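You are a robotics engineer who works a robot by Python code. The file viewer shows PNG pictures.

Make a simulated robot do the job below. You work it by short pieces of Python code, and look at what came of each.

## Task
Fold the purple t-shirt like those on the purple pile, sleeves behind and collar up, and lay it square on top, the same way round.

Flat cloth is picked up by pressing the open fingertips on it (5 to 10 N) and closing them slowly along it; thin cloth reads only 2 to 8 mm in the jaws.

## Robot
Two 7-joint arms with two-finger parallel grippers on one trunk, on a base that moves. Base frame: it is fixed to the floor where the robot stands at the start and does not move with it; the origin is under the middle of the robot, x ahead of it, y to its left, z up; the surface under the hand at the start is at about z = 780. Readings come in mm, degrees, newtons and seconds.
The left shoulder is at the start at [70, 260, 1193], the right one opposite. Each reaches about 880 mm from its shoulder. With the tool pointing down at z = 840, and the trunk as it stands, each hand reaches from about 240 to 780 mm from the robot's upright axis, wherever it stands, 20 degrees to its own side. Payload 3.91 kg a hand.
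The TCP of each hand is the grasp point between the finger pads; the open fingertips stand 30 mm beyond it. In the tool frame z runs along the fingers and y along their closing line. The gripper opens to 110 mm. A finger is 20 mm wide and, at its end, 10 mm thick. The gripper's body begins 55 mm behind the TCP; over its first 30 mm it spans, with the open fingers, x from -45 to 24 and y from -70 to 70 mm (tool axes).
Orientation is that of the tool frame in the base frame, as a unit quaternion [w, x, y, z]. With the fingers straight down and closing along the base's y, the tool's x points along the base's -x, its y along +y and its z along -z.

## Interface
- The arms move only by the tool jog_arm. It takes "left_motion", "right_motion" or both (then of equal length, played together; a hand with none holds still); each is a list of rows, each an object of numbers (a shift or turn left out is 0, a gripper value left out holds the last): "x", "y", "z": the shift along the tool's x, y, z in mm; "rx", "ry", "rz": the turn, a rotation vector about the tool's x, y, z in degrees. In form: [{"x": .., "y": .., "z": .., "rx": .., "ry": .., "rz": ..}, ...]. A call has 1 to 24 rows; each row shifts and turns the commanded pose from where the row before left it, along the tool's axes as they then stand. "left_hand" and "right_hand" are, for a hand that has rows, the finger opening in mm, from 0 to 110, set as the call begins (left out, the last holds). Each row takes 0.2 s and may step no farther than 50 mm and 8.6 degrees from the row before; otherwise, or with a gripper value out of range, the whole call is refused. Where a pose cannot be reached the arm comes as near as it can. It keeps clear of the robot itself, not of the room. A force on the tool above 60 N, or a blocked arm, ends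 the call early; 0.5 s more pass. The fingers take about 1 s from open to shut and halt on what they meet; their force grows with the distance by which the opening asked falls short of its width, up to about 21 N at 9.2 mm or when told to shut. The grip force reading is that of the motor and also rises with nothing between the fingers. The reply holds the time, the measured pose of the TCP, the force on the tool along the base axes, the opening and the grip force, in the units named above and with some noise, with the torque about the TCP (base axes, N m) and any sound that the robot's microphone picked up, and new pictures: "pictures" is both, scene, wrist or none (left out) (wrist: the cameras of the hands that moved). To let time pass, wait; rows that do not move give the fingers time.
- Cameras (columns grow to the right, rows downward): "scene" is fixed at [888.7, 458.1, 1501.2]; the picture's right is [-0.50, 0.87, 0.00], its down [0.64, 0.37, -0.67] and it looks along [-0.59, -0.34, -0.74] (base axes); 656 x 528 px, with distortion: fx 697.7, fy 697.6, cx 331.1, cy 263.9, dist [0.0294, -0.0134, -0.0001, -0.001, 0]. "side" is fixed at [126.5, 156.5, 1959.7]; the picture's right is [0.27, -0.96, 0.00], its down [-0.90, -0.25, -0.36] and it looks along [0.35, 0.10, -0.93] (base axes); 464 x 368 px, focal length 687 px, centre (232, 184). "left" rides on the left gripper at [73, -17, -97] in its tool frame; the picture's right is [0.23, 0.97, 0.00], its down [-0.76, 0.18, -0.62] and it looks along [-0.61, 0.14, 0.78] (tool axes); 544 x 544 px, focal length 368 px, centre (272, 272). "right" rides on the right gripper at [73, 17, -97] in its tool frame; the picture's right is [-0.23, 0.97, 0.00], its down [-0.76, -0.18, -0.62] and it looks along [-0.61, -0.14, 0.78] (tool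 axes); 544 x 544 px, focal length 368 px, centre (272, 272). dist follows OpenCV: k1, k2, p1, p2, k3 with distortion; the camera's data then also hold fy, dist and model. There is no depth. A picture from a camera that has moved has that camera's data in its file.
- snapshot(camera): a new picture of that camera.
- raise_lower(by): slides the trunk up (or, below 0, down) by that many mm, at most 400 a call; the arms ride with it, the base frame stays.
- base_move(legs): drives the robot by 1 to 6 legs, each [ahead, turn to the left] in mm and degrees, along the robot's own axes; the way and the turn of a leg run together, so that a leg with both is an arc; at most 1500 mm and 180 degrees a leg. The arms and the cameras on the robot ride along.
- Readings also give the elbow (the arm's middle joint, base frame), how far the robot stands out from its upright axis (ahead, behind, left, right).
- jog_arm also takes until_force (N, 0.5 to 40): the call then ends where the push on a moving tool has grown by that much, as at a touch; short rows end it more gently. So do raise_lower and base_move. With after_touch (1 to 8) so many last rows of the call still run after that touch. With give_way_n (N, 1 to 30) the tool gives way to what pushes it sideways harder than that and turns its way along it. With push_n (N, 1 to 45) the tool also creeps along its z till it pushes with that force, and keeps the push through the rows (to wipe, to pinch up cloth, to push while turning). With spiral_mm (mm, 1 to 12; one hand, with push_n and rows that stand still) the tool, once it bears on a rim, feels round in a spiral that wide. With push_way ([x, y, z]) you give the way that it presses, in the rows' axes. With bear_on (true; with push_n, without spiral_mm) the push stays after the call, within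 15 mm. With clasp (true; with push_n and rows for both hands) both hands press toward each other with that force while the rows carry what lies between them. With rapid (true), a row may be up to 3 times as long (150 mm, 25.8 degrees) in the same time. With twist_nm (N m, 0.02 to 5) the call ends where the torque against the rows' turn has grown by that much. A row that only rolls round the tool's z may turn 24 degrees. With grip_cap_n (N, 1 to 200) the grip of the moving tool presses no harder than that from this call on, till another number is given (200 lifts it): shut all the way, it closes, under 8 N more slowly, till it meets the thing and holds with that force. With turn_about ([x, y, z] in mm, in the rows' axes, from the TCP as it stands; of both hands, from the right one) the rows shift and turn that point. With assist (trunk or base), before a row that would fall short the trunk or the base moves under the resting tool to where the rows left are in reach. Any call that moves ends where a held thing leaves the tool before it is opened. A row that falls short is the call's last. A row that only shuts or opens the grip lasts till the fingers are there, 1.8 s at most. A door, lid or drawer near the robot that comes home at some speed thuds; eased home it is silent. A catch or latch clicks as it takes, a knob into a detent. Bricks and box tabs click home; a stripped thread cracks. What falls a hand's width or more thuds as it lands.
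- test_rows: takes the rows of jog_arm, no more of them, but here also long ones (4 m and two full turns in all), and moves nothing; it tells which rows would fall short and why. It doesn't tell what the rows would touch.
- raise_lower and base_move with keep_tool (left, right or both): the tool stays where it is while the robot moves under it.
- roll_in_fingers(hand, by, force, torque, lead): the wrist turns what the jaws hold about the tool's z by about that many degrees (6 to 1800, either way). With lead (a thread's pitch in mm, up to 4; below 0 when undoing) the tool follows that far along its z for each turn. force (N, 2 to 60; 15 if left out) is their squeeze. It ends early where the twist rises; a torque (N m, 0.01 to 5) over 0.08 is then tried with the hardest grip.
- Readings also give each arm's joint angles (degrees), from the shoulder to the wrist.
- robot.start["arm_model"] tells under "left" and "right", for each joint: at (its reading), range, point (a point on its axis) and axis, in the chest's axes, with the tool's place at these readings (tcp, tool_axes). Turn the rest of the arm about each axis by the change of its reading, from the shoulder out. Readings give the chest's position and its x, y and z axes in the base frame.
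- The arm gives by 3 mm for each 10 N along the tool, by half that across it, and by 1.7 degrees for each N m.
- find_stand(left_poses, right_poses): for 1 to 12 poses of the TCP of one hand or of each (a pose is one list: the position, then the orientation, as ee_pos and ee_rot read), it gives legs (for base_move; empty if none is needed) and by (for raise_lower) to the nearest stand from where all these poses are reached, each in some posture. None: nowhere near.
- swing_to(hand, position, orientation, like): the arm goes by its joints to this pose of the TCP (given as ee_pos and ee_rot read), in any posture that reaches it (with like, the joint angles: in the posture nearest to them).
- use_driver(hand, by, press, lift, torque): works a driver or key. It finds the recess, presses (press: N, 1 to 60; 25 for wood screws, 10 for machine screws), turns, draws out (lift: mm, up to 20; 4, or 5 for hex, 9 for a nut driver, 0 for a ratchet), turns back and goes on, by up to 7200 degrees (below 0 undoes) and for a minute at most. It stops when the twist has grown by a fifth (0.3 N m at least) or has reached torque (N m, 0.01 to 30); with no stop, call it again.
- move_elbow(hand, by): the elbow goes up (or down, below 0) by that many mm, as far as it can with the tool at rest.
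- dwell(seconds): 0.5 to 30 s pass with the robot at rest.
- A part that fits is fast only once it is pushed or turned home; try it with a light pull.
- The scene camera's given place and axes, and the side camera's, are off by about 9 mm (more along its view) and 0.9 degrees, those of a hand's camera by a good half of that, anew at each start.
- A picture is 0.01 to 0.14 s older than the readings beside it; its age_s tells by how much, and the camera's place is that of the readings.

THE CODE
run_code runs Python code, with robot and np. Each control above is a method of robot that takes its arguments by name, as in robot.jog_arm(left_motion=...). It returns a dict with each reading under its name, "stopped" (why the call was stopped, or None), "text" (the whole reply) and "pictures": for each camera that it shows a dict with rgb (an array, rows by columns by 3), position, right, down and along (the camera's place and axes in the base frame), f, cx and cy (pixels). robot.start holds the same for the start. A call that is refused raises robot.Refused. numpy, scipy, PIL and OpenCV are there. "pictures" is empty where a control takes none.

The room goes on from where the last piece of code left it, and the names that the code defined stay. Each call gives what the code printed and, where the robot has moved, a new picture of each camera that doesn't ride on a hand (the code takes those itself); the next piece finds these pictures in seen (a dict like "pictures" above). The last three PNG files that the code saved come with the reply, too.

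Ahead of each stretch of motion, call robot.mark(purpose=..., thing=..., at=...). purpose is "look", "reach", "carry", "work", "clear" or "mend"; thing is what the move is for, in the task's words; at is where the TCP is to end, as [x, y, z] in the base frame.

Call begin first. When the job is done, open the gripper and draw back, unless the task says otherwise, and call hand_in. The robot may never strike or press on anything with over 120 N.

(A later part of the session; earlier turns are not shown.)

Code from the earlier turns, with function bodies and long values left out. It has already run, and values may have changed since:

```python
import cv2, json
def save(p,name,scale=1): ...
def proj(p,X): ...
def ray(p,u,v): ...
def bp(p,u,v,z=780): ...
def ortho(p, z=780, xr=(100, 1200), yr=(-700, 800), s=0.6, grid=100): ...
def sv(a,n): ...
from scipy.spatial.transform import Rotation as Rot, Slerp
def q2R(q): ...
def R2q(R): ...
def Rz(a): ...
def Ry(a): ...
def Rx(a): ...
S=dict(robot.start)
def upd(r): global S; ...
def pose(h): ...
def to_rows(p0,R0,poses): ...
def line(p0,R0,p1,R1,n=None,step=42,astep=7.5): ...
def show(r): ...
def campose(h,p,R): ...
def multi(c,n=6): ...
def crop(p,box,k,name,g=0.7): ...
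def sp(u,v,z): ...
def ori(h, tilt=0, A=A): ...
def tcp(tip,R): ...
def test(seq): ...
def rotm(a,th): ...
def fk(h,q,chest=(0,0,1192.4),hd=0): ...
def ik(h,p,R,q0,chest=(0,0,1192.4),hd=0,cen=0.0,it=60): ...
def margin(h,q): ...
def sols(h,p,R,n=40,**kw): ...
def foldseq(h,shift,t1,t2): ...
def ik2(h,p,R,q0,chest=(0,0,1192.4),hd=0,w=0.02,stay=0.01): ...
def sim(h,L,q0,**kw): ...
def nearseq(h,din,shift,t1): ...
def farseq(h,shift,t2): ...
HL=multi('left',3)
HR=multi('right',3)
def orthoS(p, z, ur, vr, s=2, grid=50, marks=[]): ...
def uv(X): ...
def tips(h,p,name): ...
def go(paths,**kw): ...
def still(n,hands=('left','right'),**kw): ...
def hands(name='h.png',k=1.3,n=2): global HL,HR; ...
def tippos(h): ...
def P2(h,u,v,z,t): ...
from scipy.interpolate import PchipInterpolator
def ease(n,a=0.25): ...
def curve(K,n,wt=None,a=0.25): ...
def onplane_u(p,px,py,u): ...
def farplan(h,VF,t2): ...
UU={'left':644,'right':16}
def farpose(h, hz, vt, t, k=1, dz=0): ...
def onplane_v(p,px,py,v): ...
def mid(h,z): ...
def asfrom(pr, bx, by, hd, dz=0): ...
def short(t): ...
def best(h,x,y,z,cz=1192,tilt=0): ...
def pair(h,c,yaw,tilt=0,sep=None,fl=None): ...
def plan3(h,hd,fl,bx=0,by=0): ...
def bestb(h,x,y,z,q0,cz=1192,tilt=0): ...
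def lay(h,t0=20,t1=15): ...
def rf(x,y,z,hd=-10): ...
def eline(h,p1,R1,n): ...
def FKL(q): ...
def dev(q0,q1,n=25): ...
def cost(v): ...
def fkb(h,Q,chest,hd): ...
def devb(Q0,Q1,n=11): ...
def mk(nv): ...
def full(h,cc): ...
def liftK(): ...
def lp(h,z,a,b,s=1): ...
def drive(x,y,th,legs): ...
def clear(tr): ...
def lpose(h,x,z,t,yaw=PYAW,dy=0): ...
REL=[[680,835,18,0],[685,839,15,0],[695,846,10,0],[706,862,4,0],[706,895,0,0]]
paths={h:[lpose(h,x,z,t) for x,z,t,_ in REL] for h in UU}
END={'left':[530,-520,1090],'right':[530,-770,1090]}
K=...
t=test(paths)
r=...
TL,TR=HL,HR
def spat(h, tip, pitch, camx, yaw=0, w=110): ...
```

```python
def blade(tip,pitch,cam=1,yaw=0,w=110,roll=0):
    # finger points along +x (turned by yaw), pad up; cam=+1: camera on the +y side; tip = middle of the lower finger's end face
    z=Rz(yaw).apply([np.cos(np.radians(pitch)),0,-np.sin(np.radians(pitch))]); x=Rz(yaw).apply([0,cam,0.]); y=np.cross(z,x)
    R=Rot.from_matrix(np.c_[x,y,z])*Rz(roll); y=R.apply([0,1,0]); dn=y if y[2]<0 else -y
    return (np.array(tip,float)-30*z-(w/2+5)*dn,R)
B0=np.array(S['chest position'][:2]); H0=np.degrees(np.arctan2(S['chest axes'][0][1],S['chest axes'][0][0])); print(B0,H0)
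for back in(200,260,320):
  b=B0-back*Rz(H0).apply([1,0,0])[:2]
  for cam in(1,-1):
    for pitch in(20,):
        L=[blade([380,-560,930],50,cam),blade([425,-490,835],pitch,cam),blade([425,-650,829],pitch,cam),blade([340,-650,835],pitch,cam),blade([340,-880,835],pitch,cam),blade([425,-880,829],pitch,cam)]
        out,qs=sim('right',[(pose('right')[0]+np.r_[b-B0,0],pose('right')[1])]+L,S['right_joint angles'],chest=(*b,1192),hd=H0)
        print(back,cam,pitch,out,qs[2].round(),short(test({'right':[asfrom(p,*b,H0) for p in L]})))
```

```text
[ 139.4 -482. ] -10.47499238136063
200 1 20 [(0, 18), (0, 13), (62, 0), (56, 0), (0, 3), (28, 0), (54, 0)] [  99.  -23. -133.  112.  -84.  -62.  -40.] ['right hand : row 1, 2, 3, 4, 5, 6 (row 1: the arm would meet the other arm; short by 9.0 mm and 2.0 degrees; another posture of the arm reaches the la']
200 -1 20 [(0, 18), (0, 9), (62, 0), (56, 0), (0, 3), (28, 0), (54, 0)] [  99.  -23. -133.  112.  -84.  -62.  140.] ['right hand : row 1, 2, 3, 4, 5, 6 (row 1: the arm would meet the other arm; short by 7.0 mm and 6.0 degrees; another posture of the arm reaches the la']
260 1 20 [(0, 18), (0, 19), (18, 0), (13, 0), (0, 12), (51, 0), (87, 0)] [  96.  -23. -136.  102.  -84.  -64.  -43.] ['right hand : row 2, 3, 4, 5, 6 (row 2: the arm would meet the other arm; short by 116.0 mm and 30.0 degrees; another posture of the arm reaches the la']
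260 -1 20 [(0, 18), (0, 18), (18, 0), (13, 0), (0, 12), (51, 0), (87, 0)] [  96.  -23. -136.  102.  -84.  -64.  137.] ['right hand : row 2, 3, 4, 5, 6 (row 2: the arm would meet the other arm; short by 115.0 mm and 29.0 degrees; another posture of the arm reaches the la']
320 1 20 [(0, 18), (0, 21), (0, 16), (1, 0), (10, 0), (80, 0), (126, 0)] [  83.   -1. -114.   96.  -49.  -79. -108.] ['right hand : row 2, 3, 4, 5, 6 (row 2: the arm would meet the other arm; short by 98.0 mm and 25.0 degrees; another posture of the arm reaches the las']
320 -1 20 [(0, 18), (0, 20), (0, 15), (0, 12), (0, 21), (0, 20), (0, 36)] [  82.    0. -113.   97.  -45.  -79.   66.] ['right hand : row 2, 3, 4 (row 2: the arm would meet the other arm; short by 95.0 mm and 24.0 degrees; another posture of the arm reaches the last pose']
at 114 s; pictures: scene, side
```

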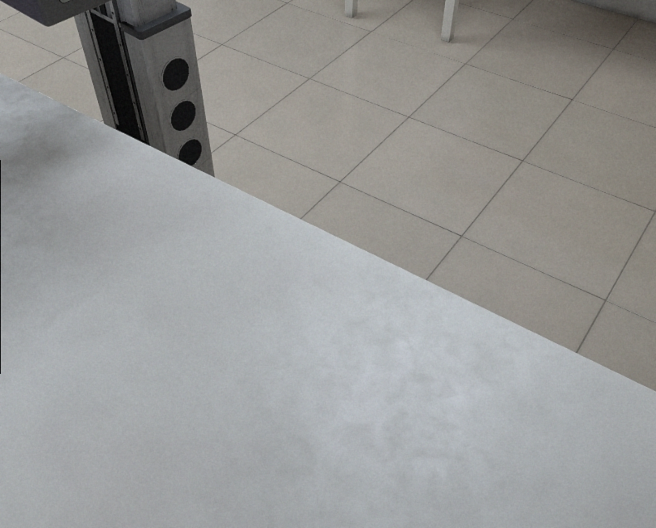

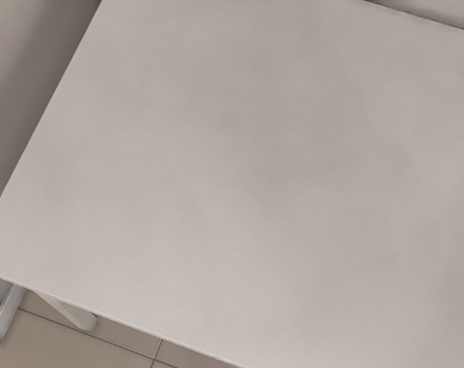

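```python
def splan(camx,pitch,yaw=0):
    return [spat('left',[440,-490,940],60,camx,yaw),spat('left',[418,-470,840],pitch,camx,yaw),spat('left',[418,-540,822],pitch,camx,yaw),spat('left',[418,-630,829],pitch,camx,yaw),spat('left',[340,-630,835],pitch,camx,yaw)]
for back,dz in[(0,100),(0,180),(100,0),(160,0),(100,80)]:
  b=B0-back*Rz(H0).apply([1,0,0])[:2]
  for camx in(1,-1):
    L=splan(camx,22)
    out,qs=sim('left',[(pose('left')[0]+np.r_[b-B0,dz],pose('left')[1])]+L,S['left_joint angles'],chest=(*b,1192+dz),hd=H0)
    print(back,dz,camx,out,qs[2].round(),short(test({'left':[asfrom(p,*b,H0,dz) for p in L]})))
```

```text
0 100 1 [(0, 23), (0, 2), (0, 2), (0, 18), (0, 24), (0, 22)] [ 21.  51. -78. 129.  -9. -12. -60.] ['every row is in reach']
0 100 -1 [(0, 23), (64, 0), (1, 0), (0, 18), (0, 24), (0, 22)] [ 31.  51. -93. 129.   0. -12. 121.] ['left hand : row 1, 2 (row 1: joint 5, 7 at its end ; short by 109.0 mm and 49.0 degrees; another posture of the arm reaches the last pose']
0 180 1 [(0, 23), (0, 6), (0, 13), (0, 33), (0, 39), (0, 36)] [ 14.  46. -76. 114.  -9.  -2. -67.] ['every row is in reach']
0 180 -1 [(0, 23), (46, 0), (0, 13), (0, 33), (0, 39), (0, 37)] [  1.  42. -54. 114. -25.  -3. 108.] ['left hand : row 1, 2 (row 1: joint 5, 7 at its end ; short by 138.0 mm and 46.0 degrees; another posture of the arm reaches the last pose']
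100 0 1 [(0, 23), (0, 14), (0, 9), (0, 15), (0, 22), (0, 17)] [ 46.  51. -79. 132. -19. -11. -34.] ['every row is in reach']
100 0 -1 [(0, 23), (98, 0), (54, 0), (0, 15), (0, 23), (0, 17)] [ 32.  47. -56. 132. -35. -11. 146.] ['left hand : row 1, 2 (row 1: joint 5, 7 at its end ; short by 36.0 mm and 37.0 degrees; another posture of the arm reaches the last pose']
160 0 1 [(0, 23), (0, 21), (0, 19), (0, 25), (0, 32), (0, 25)] [ 51.  48. -78. 122. -22.  -3. -31.] ['every row is in reach']
160 0 -1 [(0, 23), (60, 0), (23, 0), (0, 26), (0, 31), (0, 25)] [ 34.  42. -49. 121. -42.  -5. 145.] ['left hand : row 1, 2 (row 1: joint 5, 7 at its end ; short by 30.0 mm and 25.0 degrees; another posture of the arm reaches the last pose']
100 80 1 [(0, 23), (0, 14), (0, 15), (0, 26), (0, 33), (0, 28)] [ 35.  48. -77. 121. -17.  -5. -47.] ['every row is in reach']
100 80 -1 [(0, 23), (61, 0), (8, 0), (0, 27), (0, 34), (0, 28)] [ 17.  41. -47. 120. -38.  -6. 130.] ['left hand : row 1, 2 (row 1: joint 5, 7 at its end ; short by 60.0 mm and 34.0 degrees; another posture of the arm reaches the last pose']
at 114 s; pictures: scene, side
```

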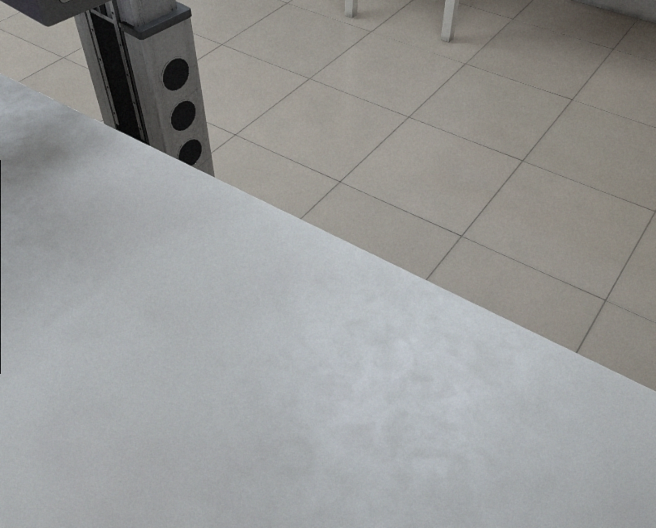

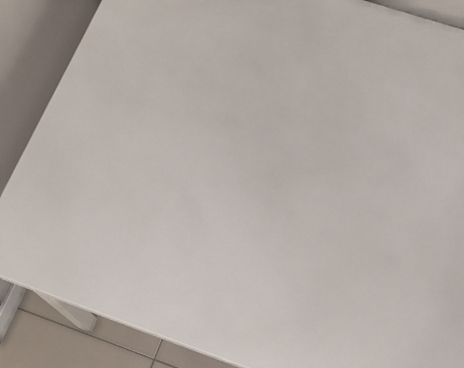

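```python
PIT=22
pa,Ra=spat('left',[420,-465,842],PIT,1)
robot.mark(purpose='mend',thing='purple t-shirt, lower side fold that sticks out',at=pa.tolist())
r=upd(robot.base_move(legs=[[-130,0]]));show(r)
p0,R0=pose('left'); sl=Slerp([0,1],Rot.concatenate([R0,Ra])); print(np.degrees((R0.inv()*Ra).magnitude()))
N=18; E=ease(N,0.2); Kp=PchipInterpolator([0,0.6,1],[p0,[425,-450,1000],pa])(E)
path=[(k,sl(e)) for k,e in zip(Kp,E)]
t=test({'left':path+splan(1,PIT)[2:]});print(t)
if 'every row' in t:
    r=go({'left':path},left_hand=110);show(r)
    HL=multi('left',4); save(HL,'l.png',2)
```

```text
t 115.8 stopped None
left [404.8, -498.3, 1086.2] ypr [-90.9   0.2   0.1] F [0.1, 0.2, -0.1] w 64.2 g 0.0 q [124.3, 6.4, -98.4, 117.7, -69.5, 27.9, 123.5] el [441.0, -262.0, 1403.0]
right [404.7, -748.7, 1086.4] ypr [-91.2   0.    0.2] F [-0.3, -0.3, -0.3] w 63.8 g 0.0 q [130.2, 31.1, -113.6, 123.2, -70.0, 27.3, -99.5] el [264.0, -944.0, 1402.0]
base [13.8, -462.2, -10.7] chest [13.5, -458.5, 1192.8]
107.658011370385
every row is in reach
t 119.9 stopped None
left [419.8, -459.0, 909.0] ypr [1.799e+02 1.000e-01 6.820e+01] F [-0.1, 0.5, 0.2] w 109.8 g 0.0 q [78.7, 47.4, -123.0, 127.1, 9.0, -5.9, -30.2] el [439.0, -8.0, 1122.0]
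right [403.8, -748.2, 1086.9] ypr [-91.2   0.    0.2] F [-0.1, -0.4, 0.1] w 63.8 g 0.1 q [130.2, 31.1, -113.7, 123.2, -69.9, 27.4, -99.5] el [264.0, -944.0, 1402.0]
base [13.8, -462.2, -10.7] chest [12.5, -458.0, 1192.8]
at 120 s; pictures: scene, side, l.png
```

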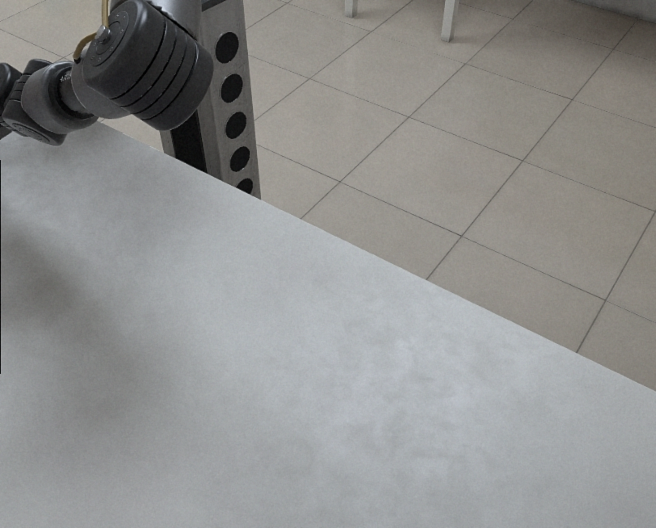

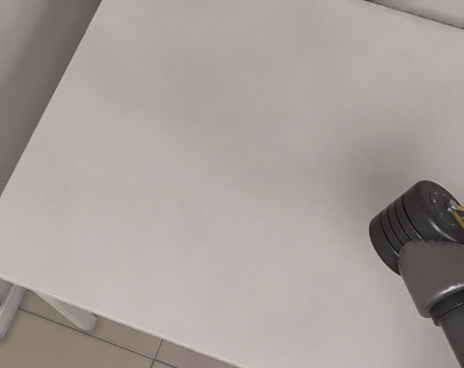

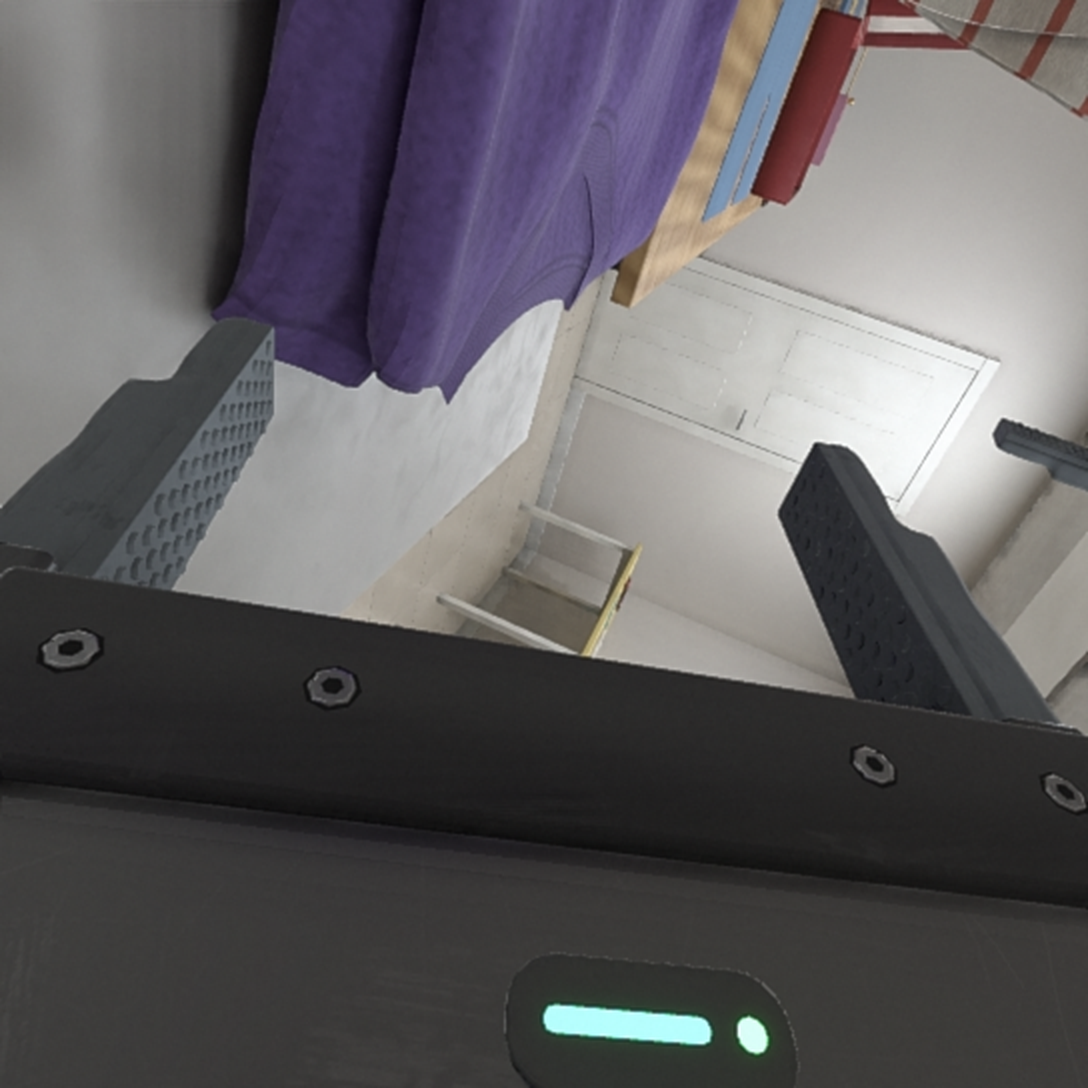

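```python
def tri(a,pa_,b,pb_):
    d1=ray(a,*pa_);d2=ray(b,*pb_);o1=np.array(a['position']);o2=np.array(b['position'])
    t=np.linalg.lstsq(np.c_[d1,-d2],o2-o1,rcond=None)[0]; X1=o1+t[0]*d1;X2=o2+t[1]*d2
    return ((X1+X2)/2).round(1),round(np.linalg.norm(X1-X2),1)
for nm,a,b in[('lower corner',(124,43.3),(106,157)),('neck L',(63.3,144.3),(224,201.5)),('neck R',(79,264.3),(284,155)),('hem inner',(93.3,82.7),(177.5,193.5)),('upper corner',(108.3,72.7),(187.5,185))]:
    print(nm,tri(TL,a,HL,b))
def plane_y(p,px,py,y):
    d=ray(p,px,py);o=np.array(p['position']);return (o+d*(y-o[1])/d[1]).round(1)
for y in(-520,-530,-540,-550): print(y,'lower edge',plane_y(HL,123,110,y),'gap',plane_y(HL,186,140,y),plane_y(HL,200,50,y))
crop(HL,(80,60,320,230),5,'c1.png',0.55)
```

```text
lower corner (array([ 394.9, -522.4,  786.5]), np.float64(2.5))
neck L (array([ 343.7, -615.9,  821.1]), np.float64(0.2))
neck R (array([ 342.4, -768.2,  820.2]), np.float64(1.9))
hem inner (array([ 373.3, -554. ,  814.4]), np.float64(1.8))
upper corner (array([ 391.7, -538.6,  829.7]), np.float64(2.9))
-520 lower edge [ 426.6 -520.   800.6] gap [ 423.9 -520.   837. ] [ 463.5 -520.   840. ]
-530 lower edge [ 422.4 -530.   792.5] gap [ 419.5 -530.   831.2] [ 461.6 -530.   834.3]
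-540 lower edge [ 418.2 -540.   784.3] gap [ 415.1 -540.   825.4] [ 459.7 -540.   828.7]
-550 lower edge [ 414.  -550.   776.2] gap [ 410.7 -550.   819.5] [ 457.9 -550.   823.1]
at 120 s; pictures: c1.png
```

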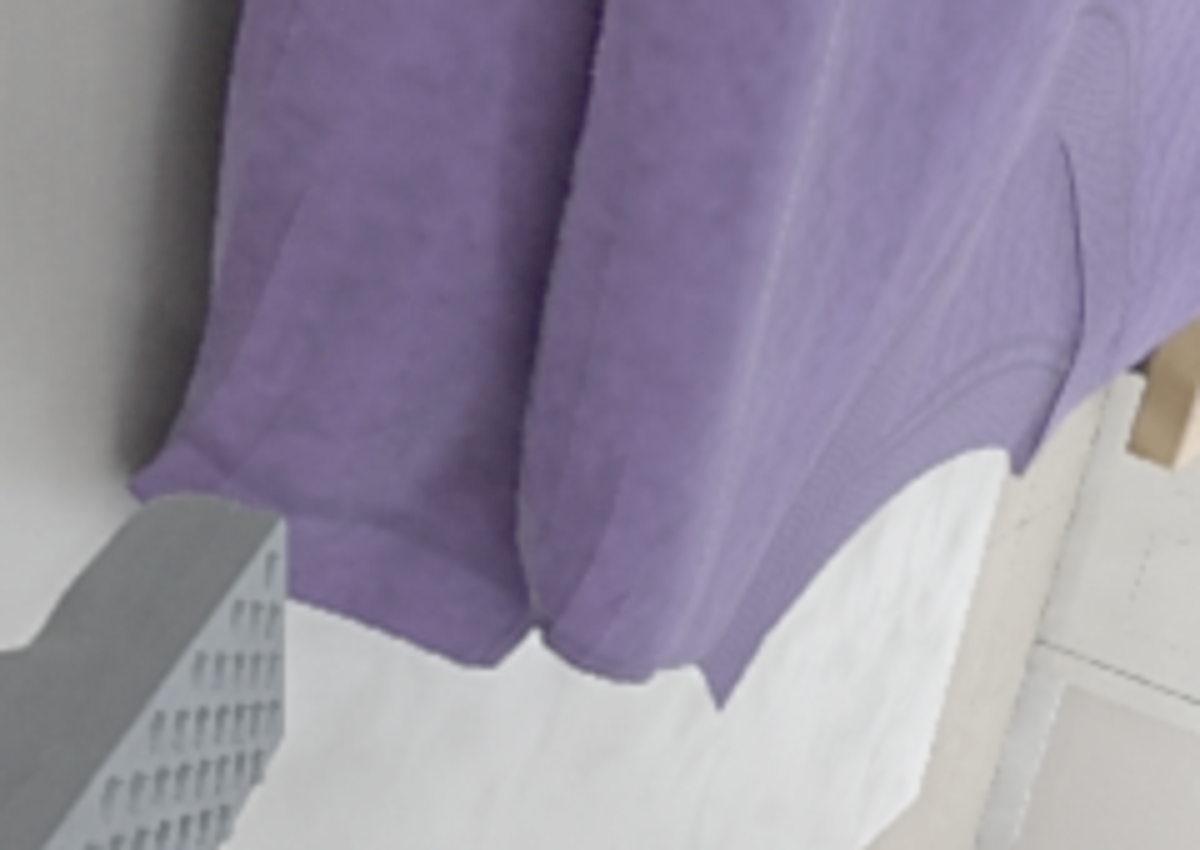

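```python
def ftip(h='left'):
    p,R=pose(h); y=R.apply([0,1,0]); dn=y if y[2]<0 else -y
    return (p+R.apply([0,0,30])+(S[h+'_gripper_width']/2+5)*dn).round(1)
K=curve([ftip(),[456,-510,824],[462,-538,818]],6)
robot.mark(purpose='mend',thing='purple t-shirt, slide the lower flap back in',at=spat('left',[462,-568,825],PIT,1)[0].tolist())
r=go({'left':[spat('left',k,PIT,1) for k in K]});show(r);print(ftip())
A1=multi('left',2)
K=np.linspace([462,-538,818],[462,-568,825],7)[1:]
r=go({'left':[spat('left',k,PIT,1) for k in K]},until_force=3);show(r);print(ftip())
HL=multi('left',2)
a=np.hstack([A1['rgb'][:320,:400],HL['rgb'][:320,:400]]); sv(cv2.resize(((a/255.)**0.6*255).astype(np.uint8),None,fx=2,fy=2,interpolation=cv2.INTER_CUBIC),'l.png')
```

```text
t 121.6 stopped None
left [461.5, -533.2, 885.0] ypr [-180.    -0.2   67.8] F [-0.1, 0.4, 0.1] w 109.8 g 0.0 q [77.0, 34.5, -119.5, 113.6, 8.8, -5.3, -23.6] el [474.0, -84.0, 1104.0]
right [403.7, -748.3, 1086.9] ypr [-91.2   0.    0.2] F [-0.2, -0.3, 0.0] w 63.8 g 0.1 q [130.2, 31.1, -113.7, 123.2, -69.9, 27.3, -99.5] el [264.0, -944.0, 1402.0]
base [13.8, -462.2, -10.7] chest [12.4, -458.1, 1192.9]
[ 461.3 -538.4  818.2]
t 123.3 stopped None
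left [462.8, -561.6, 892.1] ypr [180.    0.2  67.8] F [-0.4, 2.4, 0.3] w 109.8 g 0.1 q [77.2, 30.7, -117.6, 112.1, 7.5, -7.6, -21.6] el [482.0, -109.0, 1104.0]
right [403.8, -748.1, 1086.9] ypr [-91.2   0.    0.2] F [-0.2, -0.4, 0.0] w 63.8 g 0.0 q [130.2, 31.1, -113.7, 123.2, -69.9, 27.3, -99.5] el [264.0, -944.0, 1402.0]
base [13.8, -462.2, -10.7] chest [12.4, -458.0, 1192.9]
[ 463.  -566.8  825.3]
at 124 s; pictures: scene, side, l.png
```

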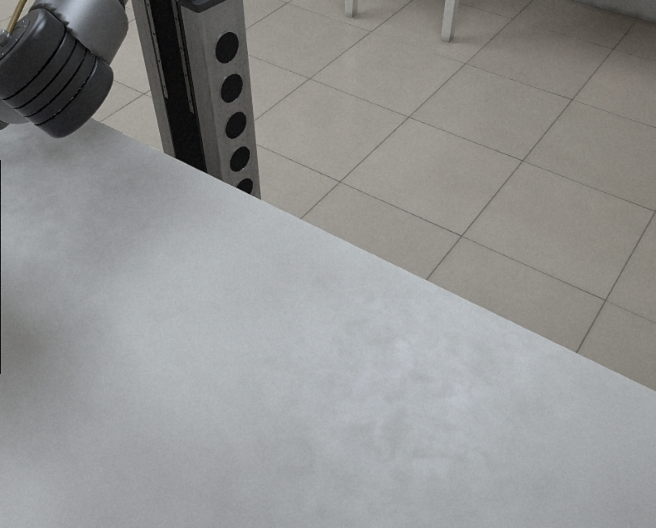

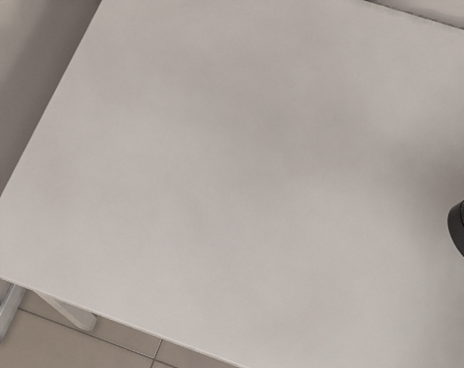

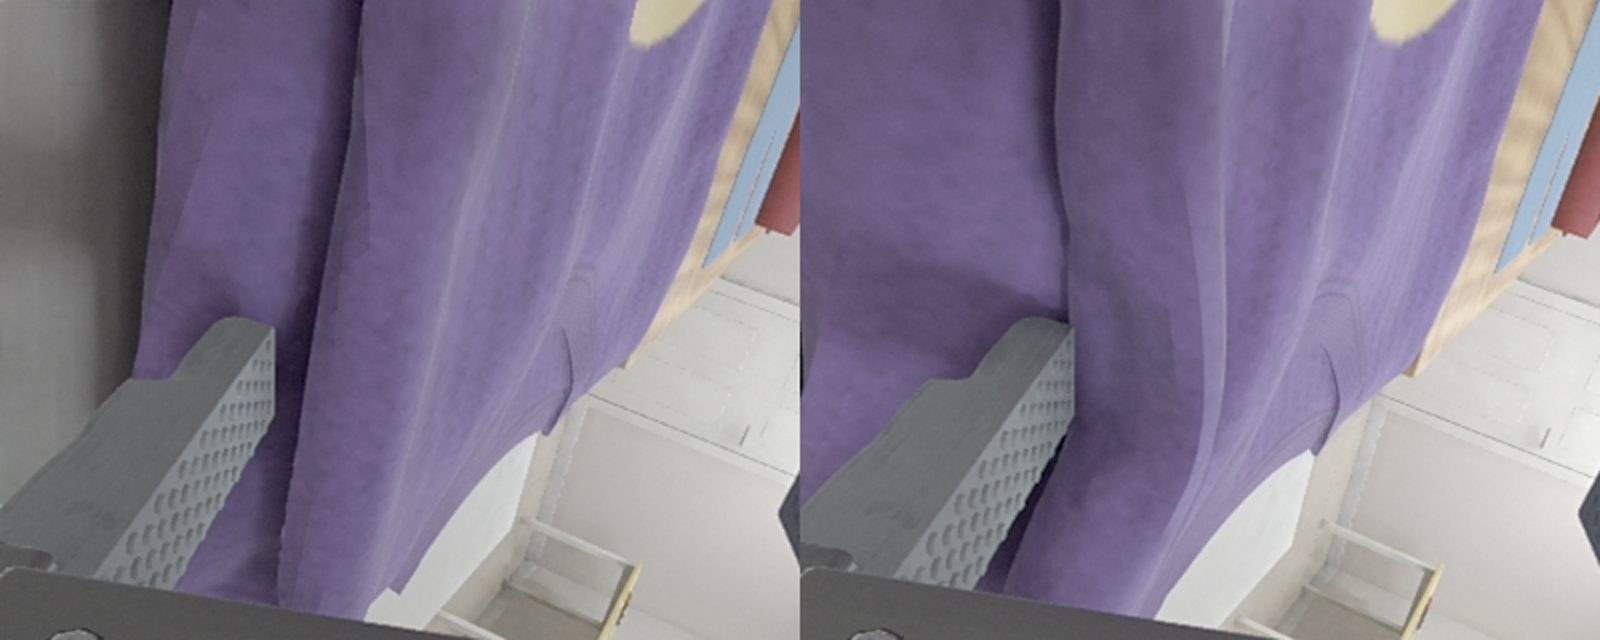

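```python
K=[[463,-567.5,828],[463,-569,831],[463,-572,833],[463,-576,834]]
r=go({'left':[spat('left',k,PIT,1) for k in K]},until_force=3);show(r);print(ftip())
A1=multi('left',2)
dn=pose('left')[1].inv().apply([0,0,-1]).tolist()
if abs(S['left_wrist_force'][1])<2:
    r=still(6,hands=('left',),push_n=2.5,push_way=dn);show(r);print(ftip())
HL=multi('left',2)
a=np.hstack([A1['rgb'][:320,:400],HL['rgb'][:320,:400]]); sv(cv2.resize(((a/255.)**0.6*255).astype(np.uint8),None,fx=2,fy=2,interpolation=cv2.INTER_CUBIC),'l.png')
```

```text
t 125.0 stopped None
left [462.3, -571.7, 900.9] ypr [180.    0.2  67.8] F [-0.1, 0.9, 0.2] w 109.8 g 0.1 q [78.4, 29.4, -117.5, 112.4, 7.4, -8.6, -20.2] el [486.0, -118.0, 1109.0]
right [403.7, -748.5, 1086.6] ypr [-91.2   0.    0.2] F [-0.2, -0.2, -0.1] w 63.8 g 0.0 q [130.2, 31.1, -113.7, 123.2, -69.9, 27.4, -99.5] el [264.0, -944.0, 1402.0]
base [13.8, -462.2, -10.7] chest [12.5, -458.3, 1192.7]
[ 462.5 -576.9  834.1]
t 126.6 stopped None
left [463.1, -571.6, 896.5] ypr [180.    0.2  68. ] F [-0.3, 0.4, 0.8] w 109.8 g 0.0 q [77.8, 29.3, -117.6, 111.7, 7.6, -8.2, -20.6] el [486.0, -118.0, 1106.0]
right [403.7, -748.4, 1086.9] ypr [-91.2   0.    0.2] F [-0.2, -0.2, -0.2] w 63.8 g 0.1 q [130.2, 31.1, -113.7, 123.2, -69.9, 27.4, -99.5] el [264.0, -944.0, 1402.0]
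base [13.8, -462.2, -10.7] chest [12.4, -458.3, 1192.7]
[ 463.3 -577.   829.7]
at 127 s; pictures: scene, side, l.png
```

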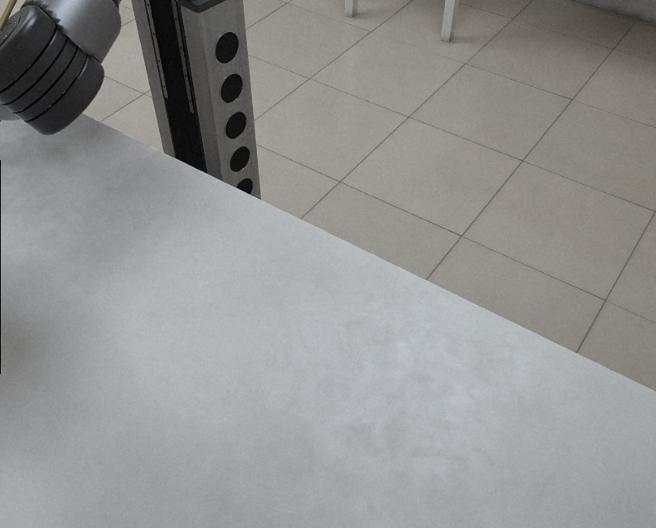

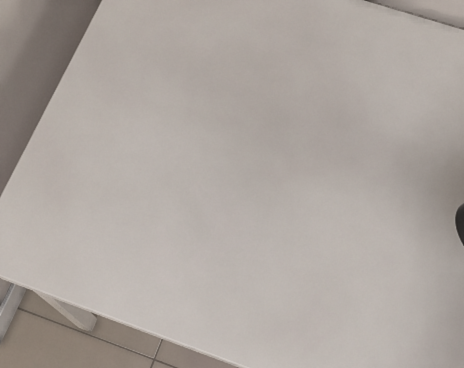

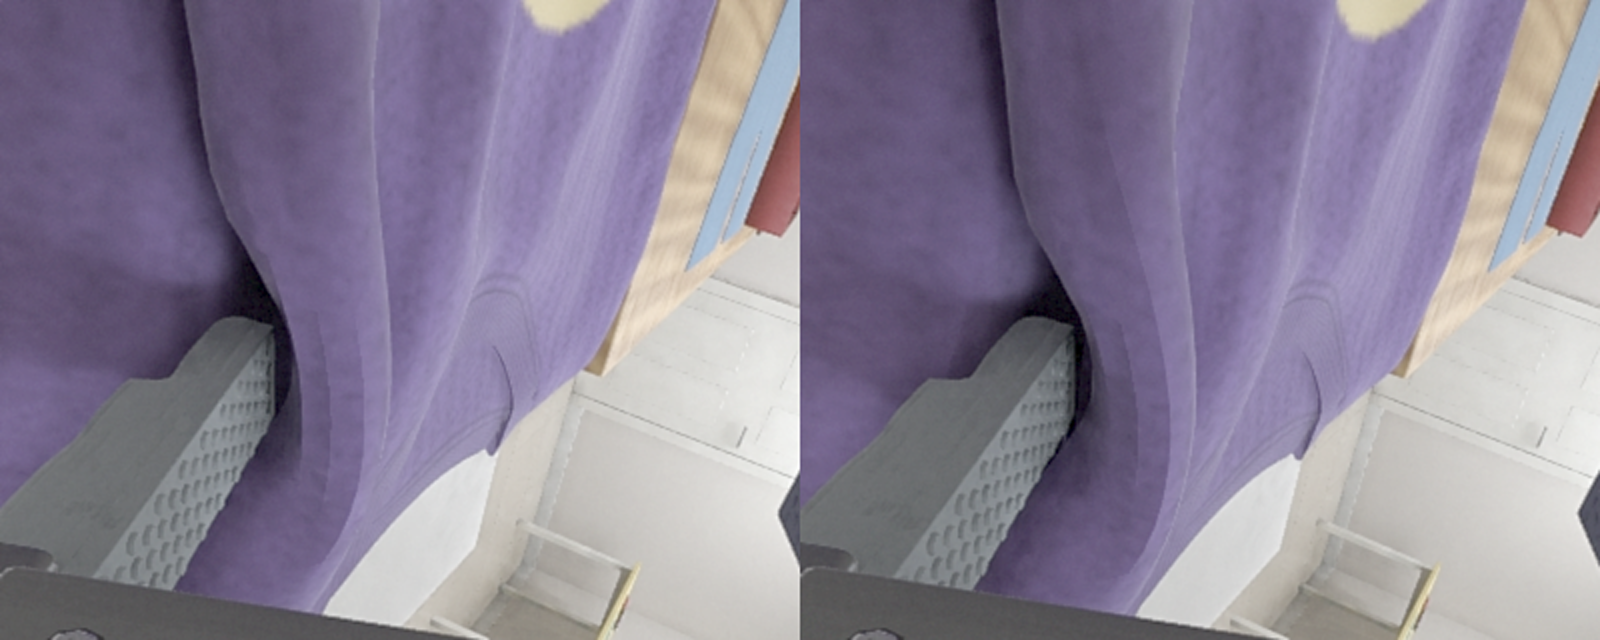

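```python
R0_=multi('right',2)
t0=ftip()
K=[t0]*3+[t0+np.array([4,-36,0])*k/12 for k in range(1,13)]
robot.mark(purpose='mend',thing='purple t-shirt, slide the lower flap back in',at=spat('left',K[-1],PIT,1)[0].tolist())
p0,R0=pose('left')
r=go({'left':[(p0+k-t0,R0) for k in K]},push_n=3,push_way=dn);show(r);print(ftip())
hands(k=1.4)
sv(np.hstack([ortho(p,z=835,xr=(250,750),yr=(-950,-650),s=1.5,grid=50) for p in(R0_,HR)]),'o1.png')
```

```text
t 130.0 stopped None
left [465.8, -606.7, 894.7] ypr [-180.     0.3   67.8] F [-0.2, 2.4, 2.5] w 109.4 g 0.0 q [77.1, 24.2, -115.6, 107.6, 6.1, -9.3, -18.5] el [491.0, -151.0, 1100.0]
right [403.6, -748.1, 1087.1] ypr [-91.2   0.    0.2] F [-0.2, -0.2, -0.1] w 63.8 g 0.0 q [130.2, 31.1, -113.7, 123.2, -69.9, 27.4, -99.5] el [264.0, -944.0, 1402.0]
base [13.8, -462.2, -10.7] chest [12.2, -457.9, 1192.8]
[ 466.1 -611.9  828.1]
at 130 s; pictures: scene, side, h.png, o1.png
```

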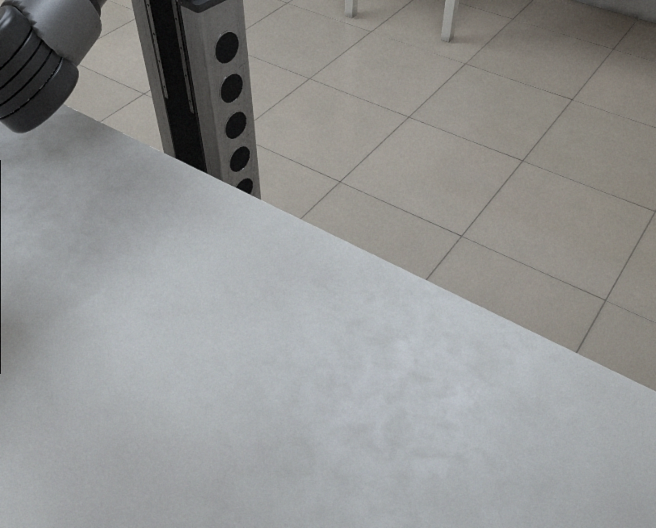

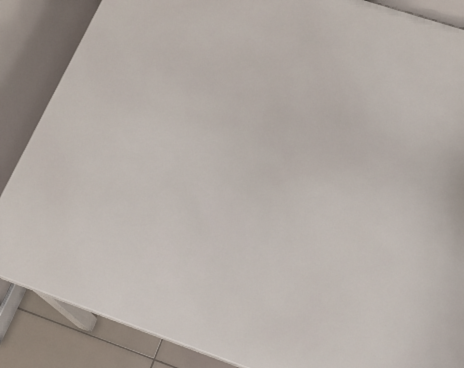

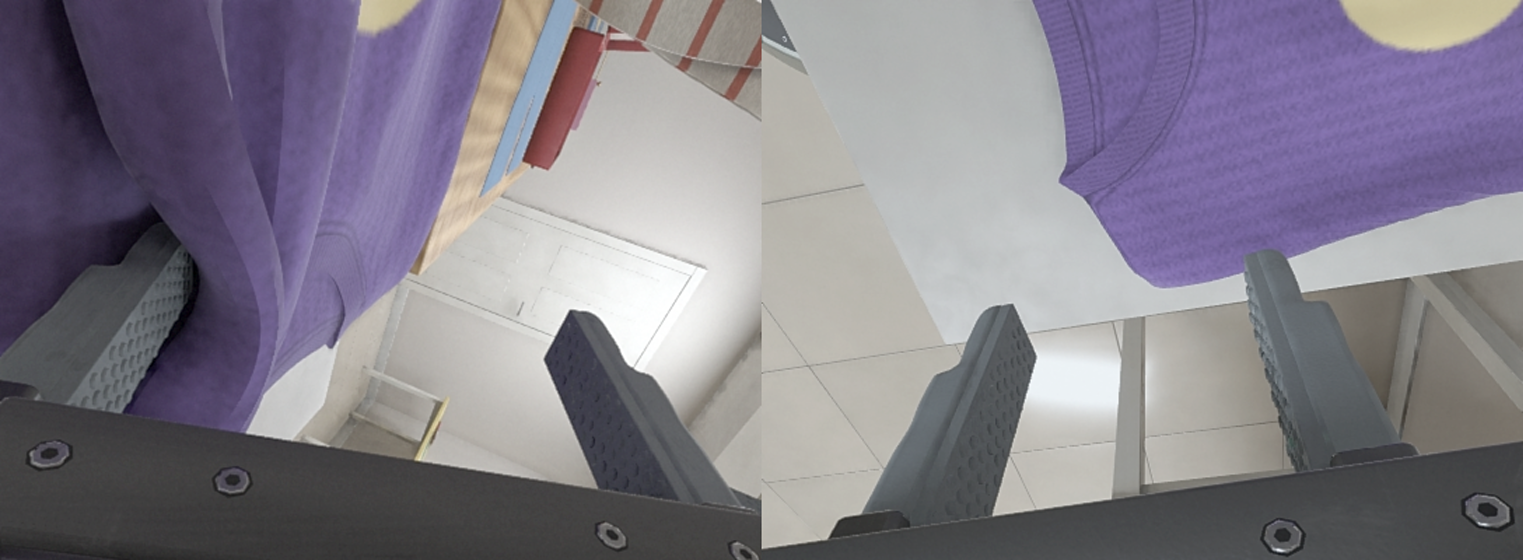

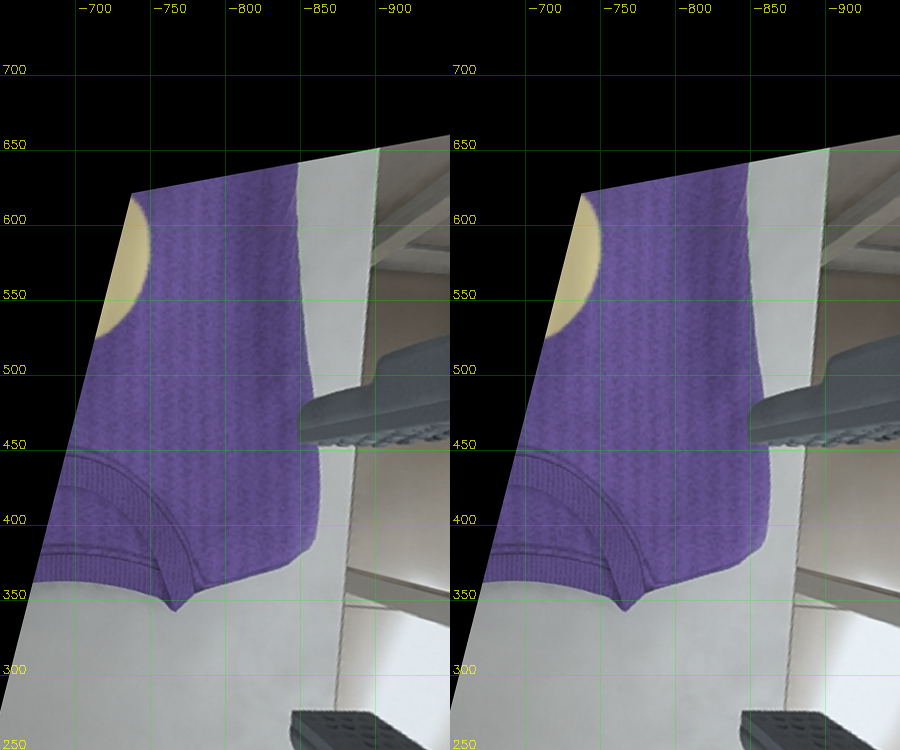

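```python
t0=ftip(); p0,R0=pose('left')
K=[np.array([3,-18,0])*k/6 for k in range(1,7)]
r=go({'left':[(p0+k,R0) for k in K]},push_n=3,push_way=dn);show(r);print(ftip())
t1=ftip()
K=[t1+[0,1,4],t1+[0,10,8],t1+[0,35,13],t1+[0,70,20],t1+[0,105,28],t1+[0,130,32],t1+[0,140,33]]
robot.mark(purpose='mend',thing='purple t-shirt, draw the finger out',at=spat('left',K[-1],PIT,1)[0].tolist())
r=go({'left':[spat('left',k,PIT,1) for k in K]});show(r);print(ftip())
hands(k=1.4,n=3); crop(HL,(20,0,380,300),3,'c1.png',0.55)
```

```text
t 131.8 stopped None
left [469.6, -624.6, 894.5] ypr [180.    0.2  67.7] F [-0.7, 2.3, 2.7] w 109.4 g 0.0 q [76.9, 21.7, -114.7, 105.1, 5.3, -9.2, -17.3] el [493.0, -168.0, 1098.0]
right [403.6, -748.3, 1086.9] ypr [-91.2   0.    0.2] F [-0.1, -0.3, -0.3] w 63.8 g 0.1 q [130.2, 31.1, -113.7, 123.2, -69.9, 27.4, -99.5] el [264.0, -944.0, 1402.0]
base [13.8, -462.2, -10.7] chest [12.3, -458.1, 1192.7]
[ 469.8 -629.7  827.9]
t 133.7 stopped None
left [469.0, -484.6, 926.2] ypr [-180.     0.    68.5] F [-0.1, 0.4, 0.2] w 109.8 g 0.0 q [80.9, 43.9, -117.3, 119.7, 4.4, -1.5, -22.9] el [454.0, -29.0, 1133.0]
right [403.7, -748.3, 1086.9] ypr [-91.2   0.    0.2] F [-0.1, -0.2, -0.3] w 63.8 g 0.0 q [130.1, 31.1, -113.7, 123.2, -69.9, 27.3, -99.5] el [264.0, -944.0, 1402.0]
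base [13.8, -462.2, -10.7] chest [12.5, -458.1, 1193.2]
[ 469.  -490.5  859.5]
at 134 s; pictures: scene, side, h.png, c1.png
```

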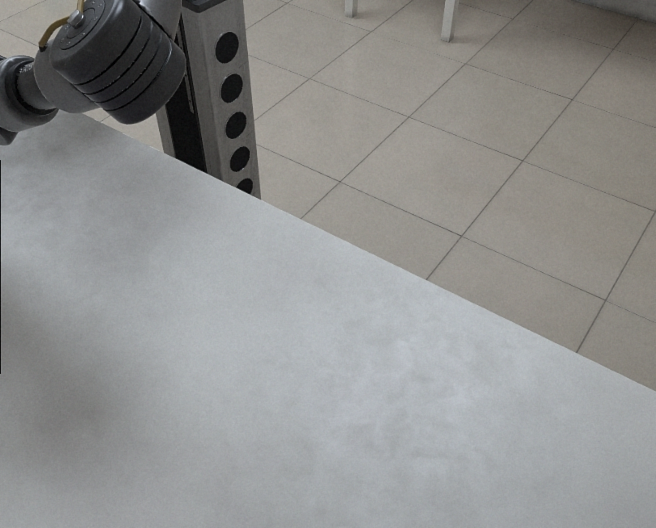

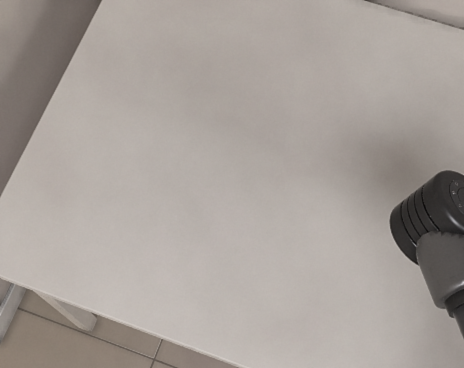

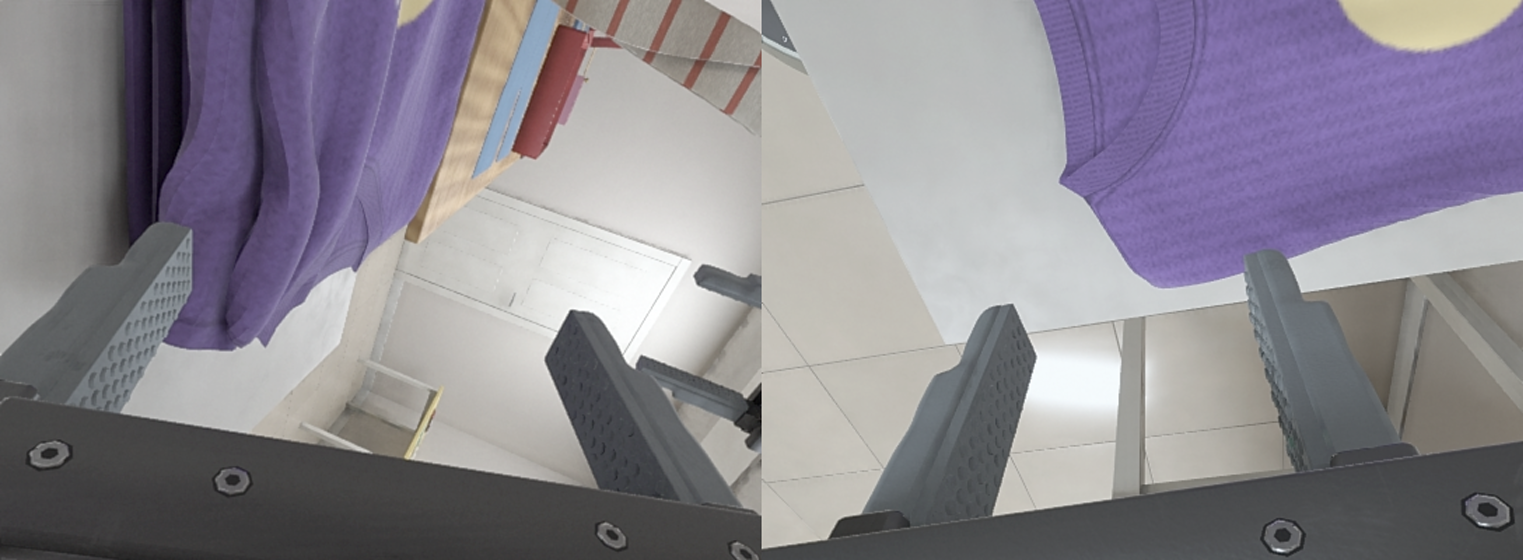

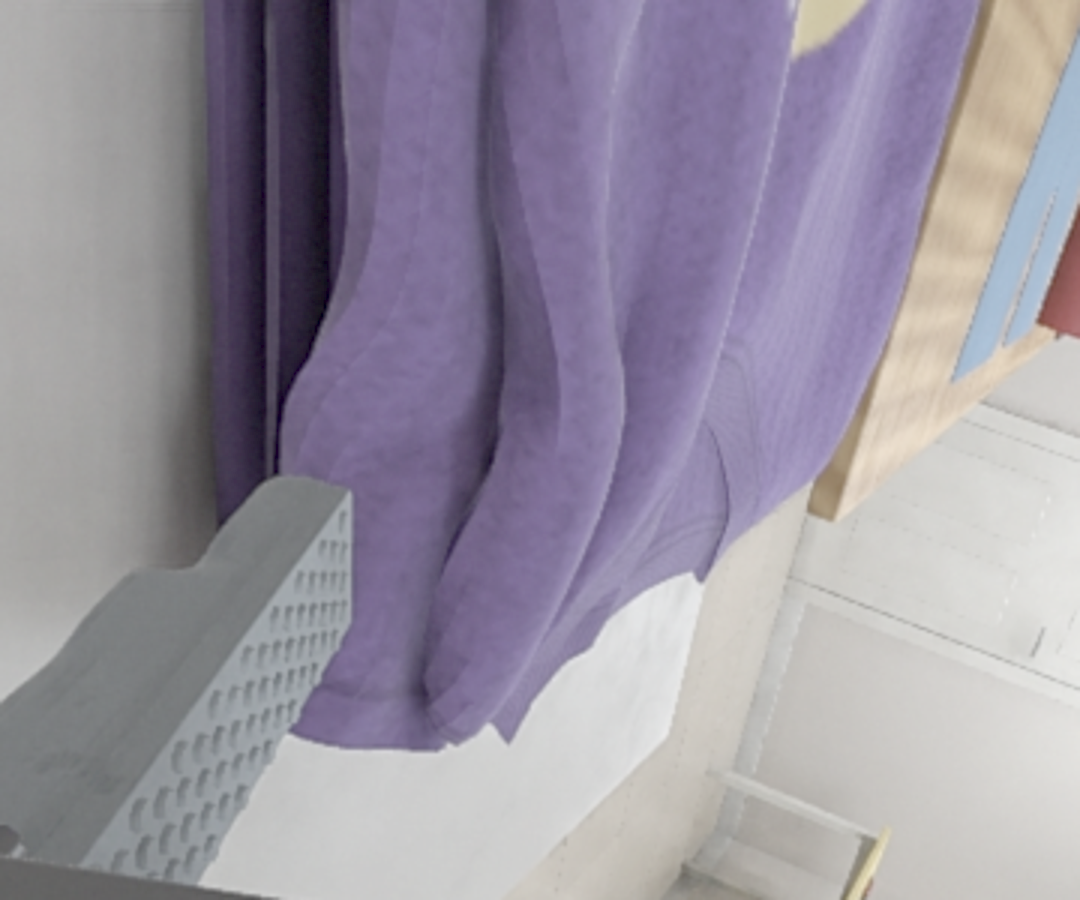

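```python
p1=np.array([510,-600,1125.]); R1=Rx(14)*pose('right')[1]
path=eline('right',p1,R1,7)
t=test({'right':path});print(t)
if 'every row' in t:
    robot.mark(purpose='look',thing='purple t-shirt on the pile',at=p1.tolist())
    r=go({'right':path});show(r)
    HR=multi('right',4); save(HR,'r.png',2)
    sv(ortho(HR,z=830,xr=(280,760),yr=(-920,-440),s=2,grid=50),'o1.png')
```

```text
every row is in reach
t 135.5 stopped None
left [469.2, -484.8, 926.0] ypr [-180.     0.    68.4] F [-0.2, 0.2, 0.2] w 109.8 g 0.0 q [81.8, 43.6, -118.6, 119.7, 5.3, -1.5, -22.6] el [456.0, -31.0, 1136.0]
right [509.7, -599.7, 1125.0] ypr [-91.2  13.8  -0.1] F [-0.3, -0.4, -0.1] w 63.8 g 0.0 q [124.2, 13.4, -107.8, 94.3, -62.4, 36.3, -101.4] el [333.0, -843.0, 1395.0]
base [13.8, -462.2, -10.7] chest [12.6, -458.0, 1192.5]
at 135 s; pictures: scene, side, r.png, o1.png
```

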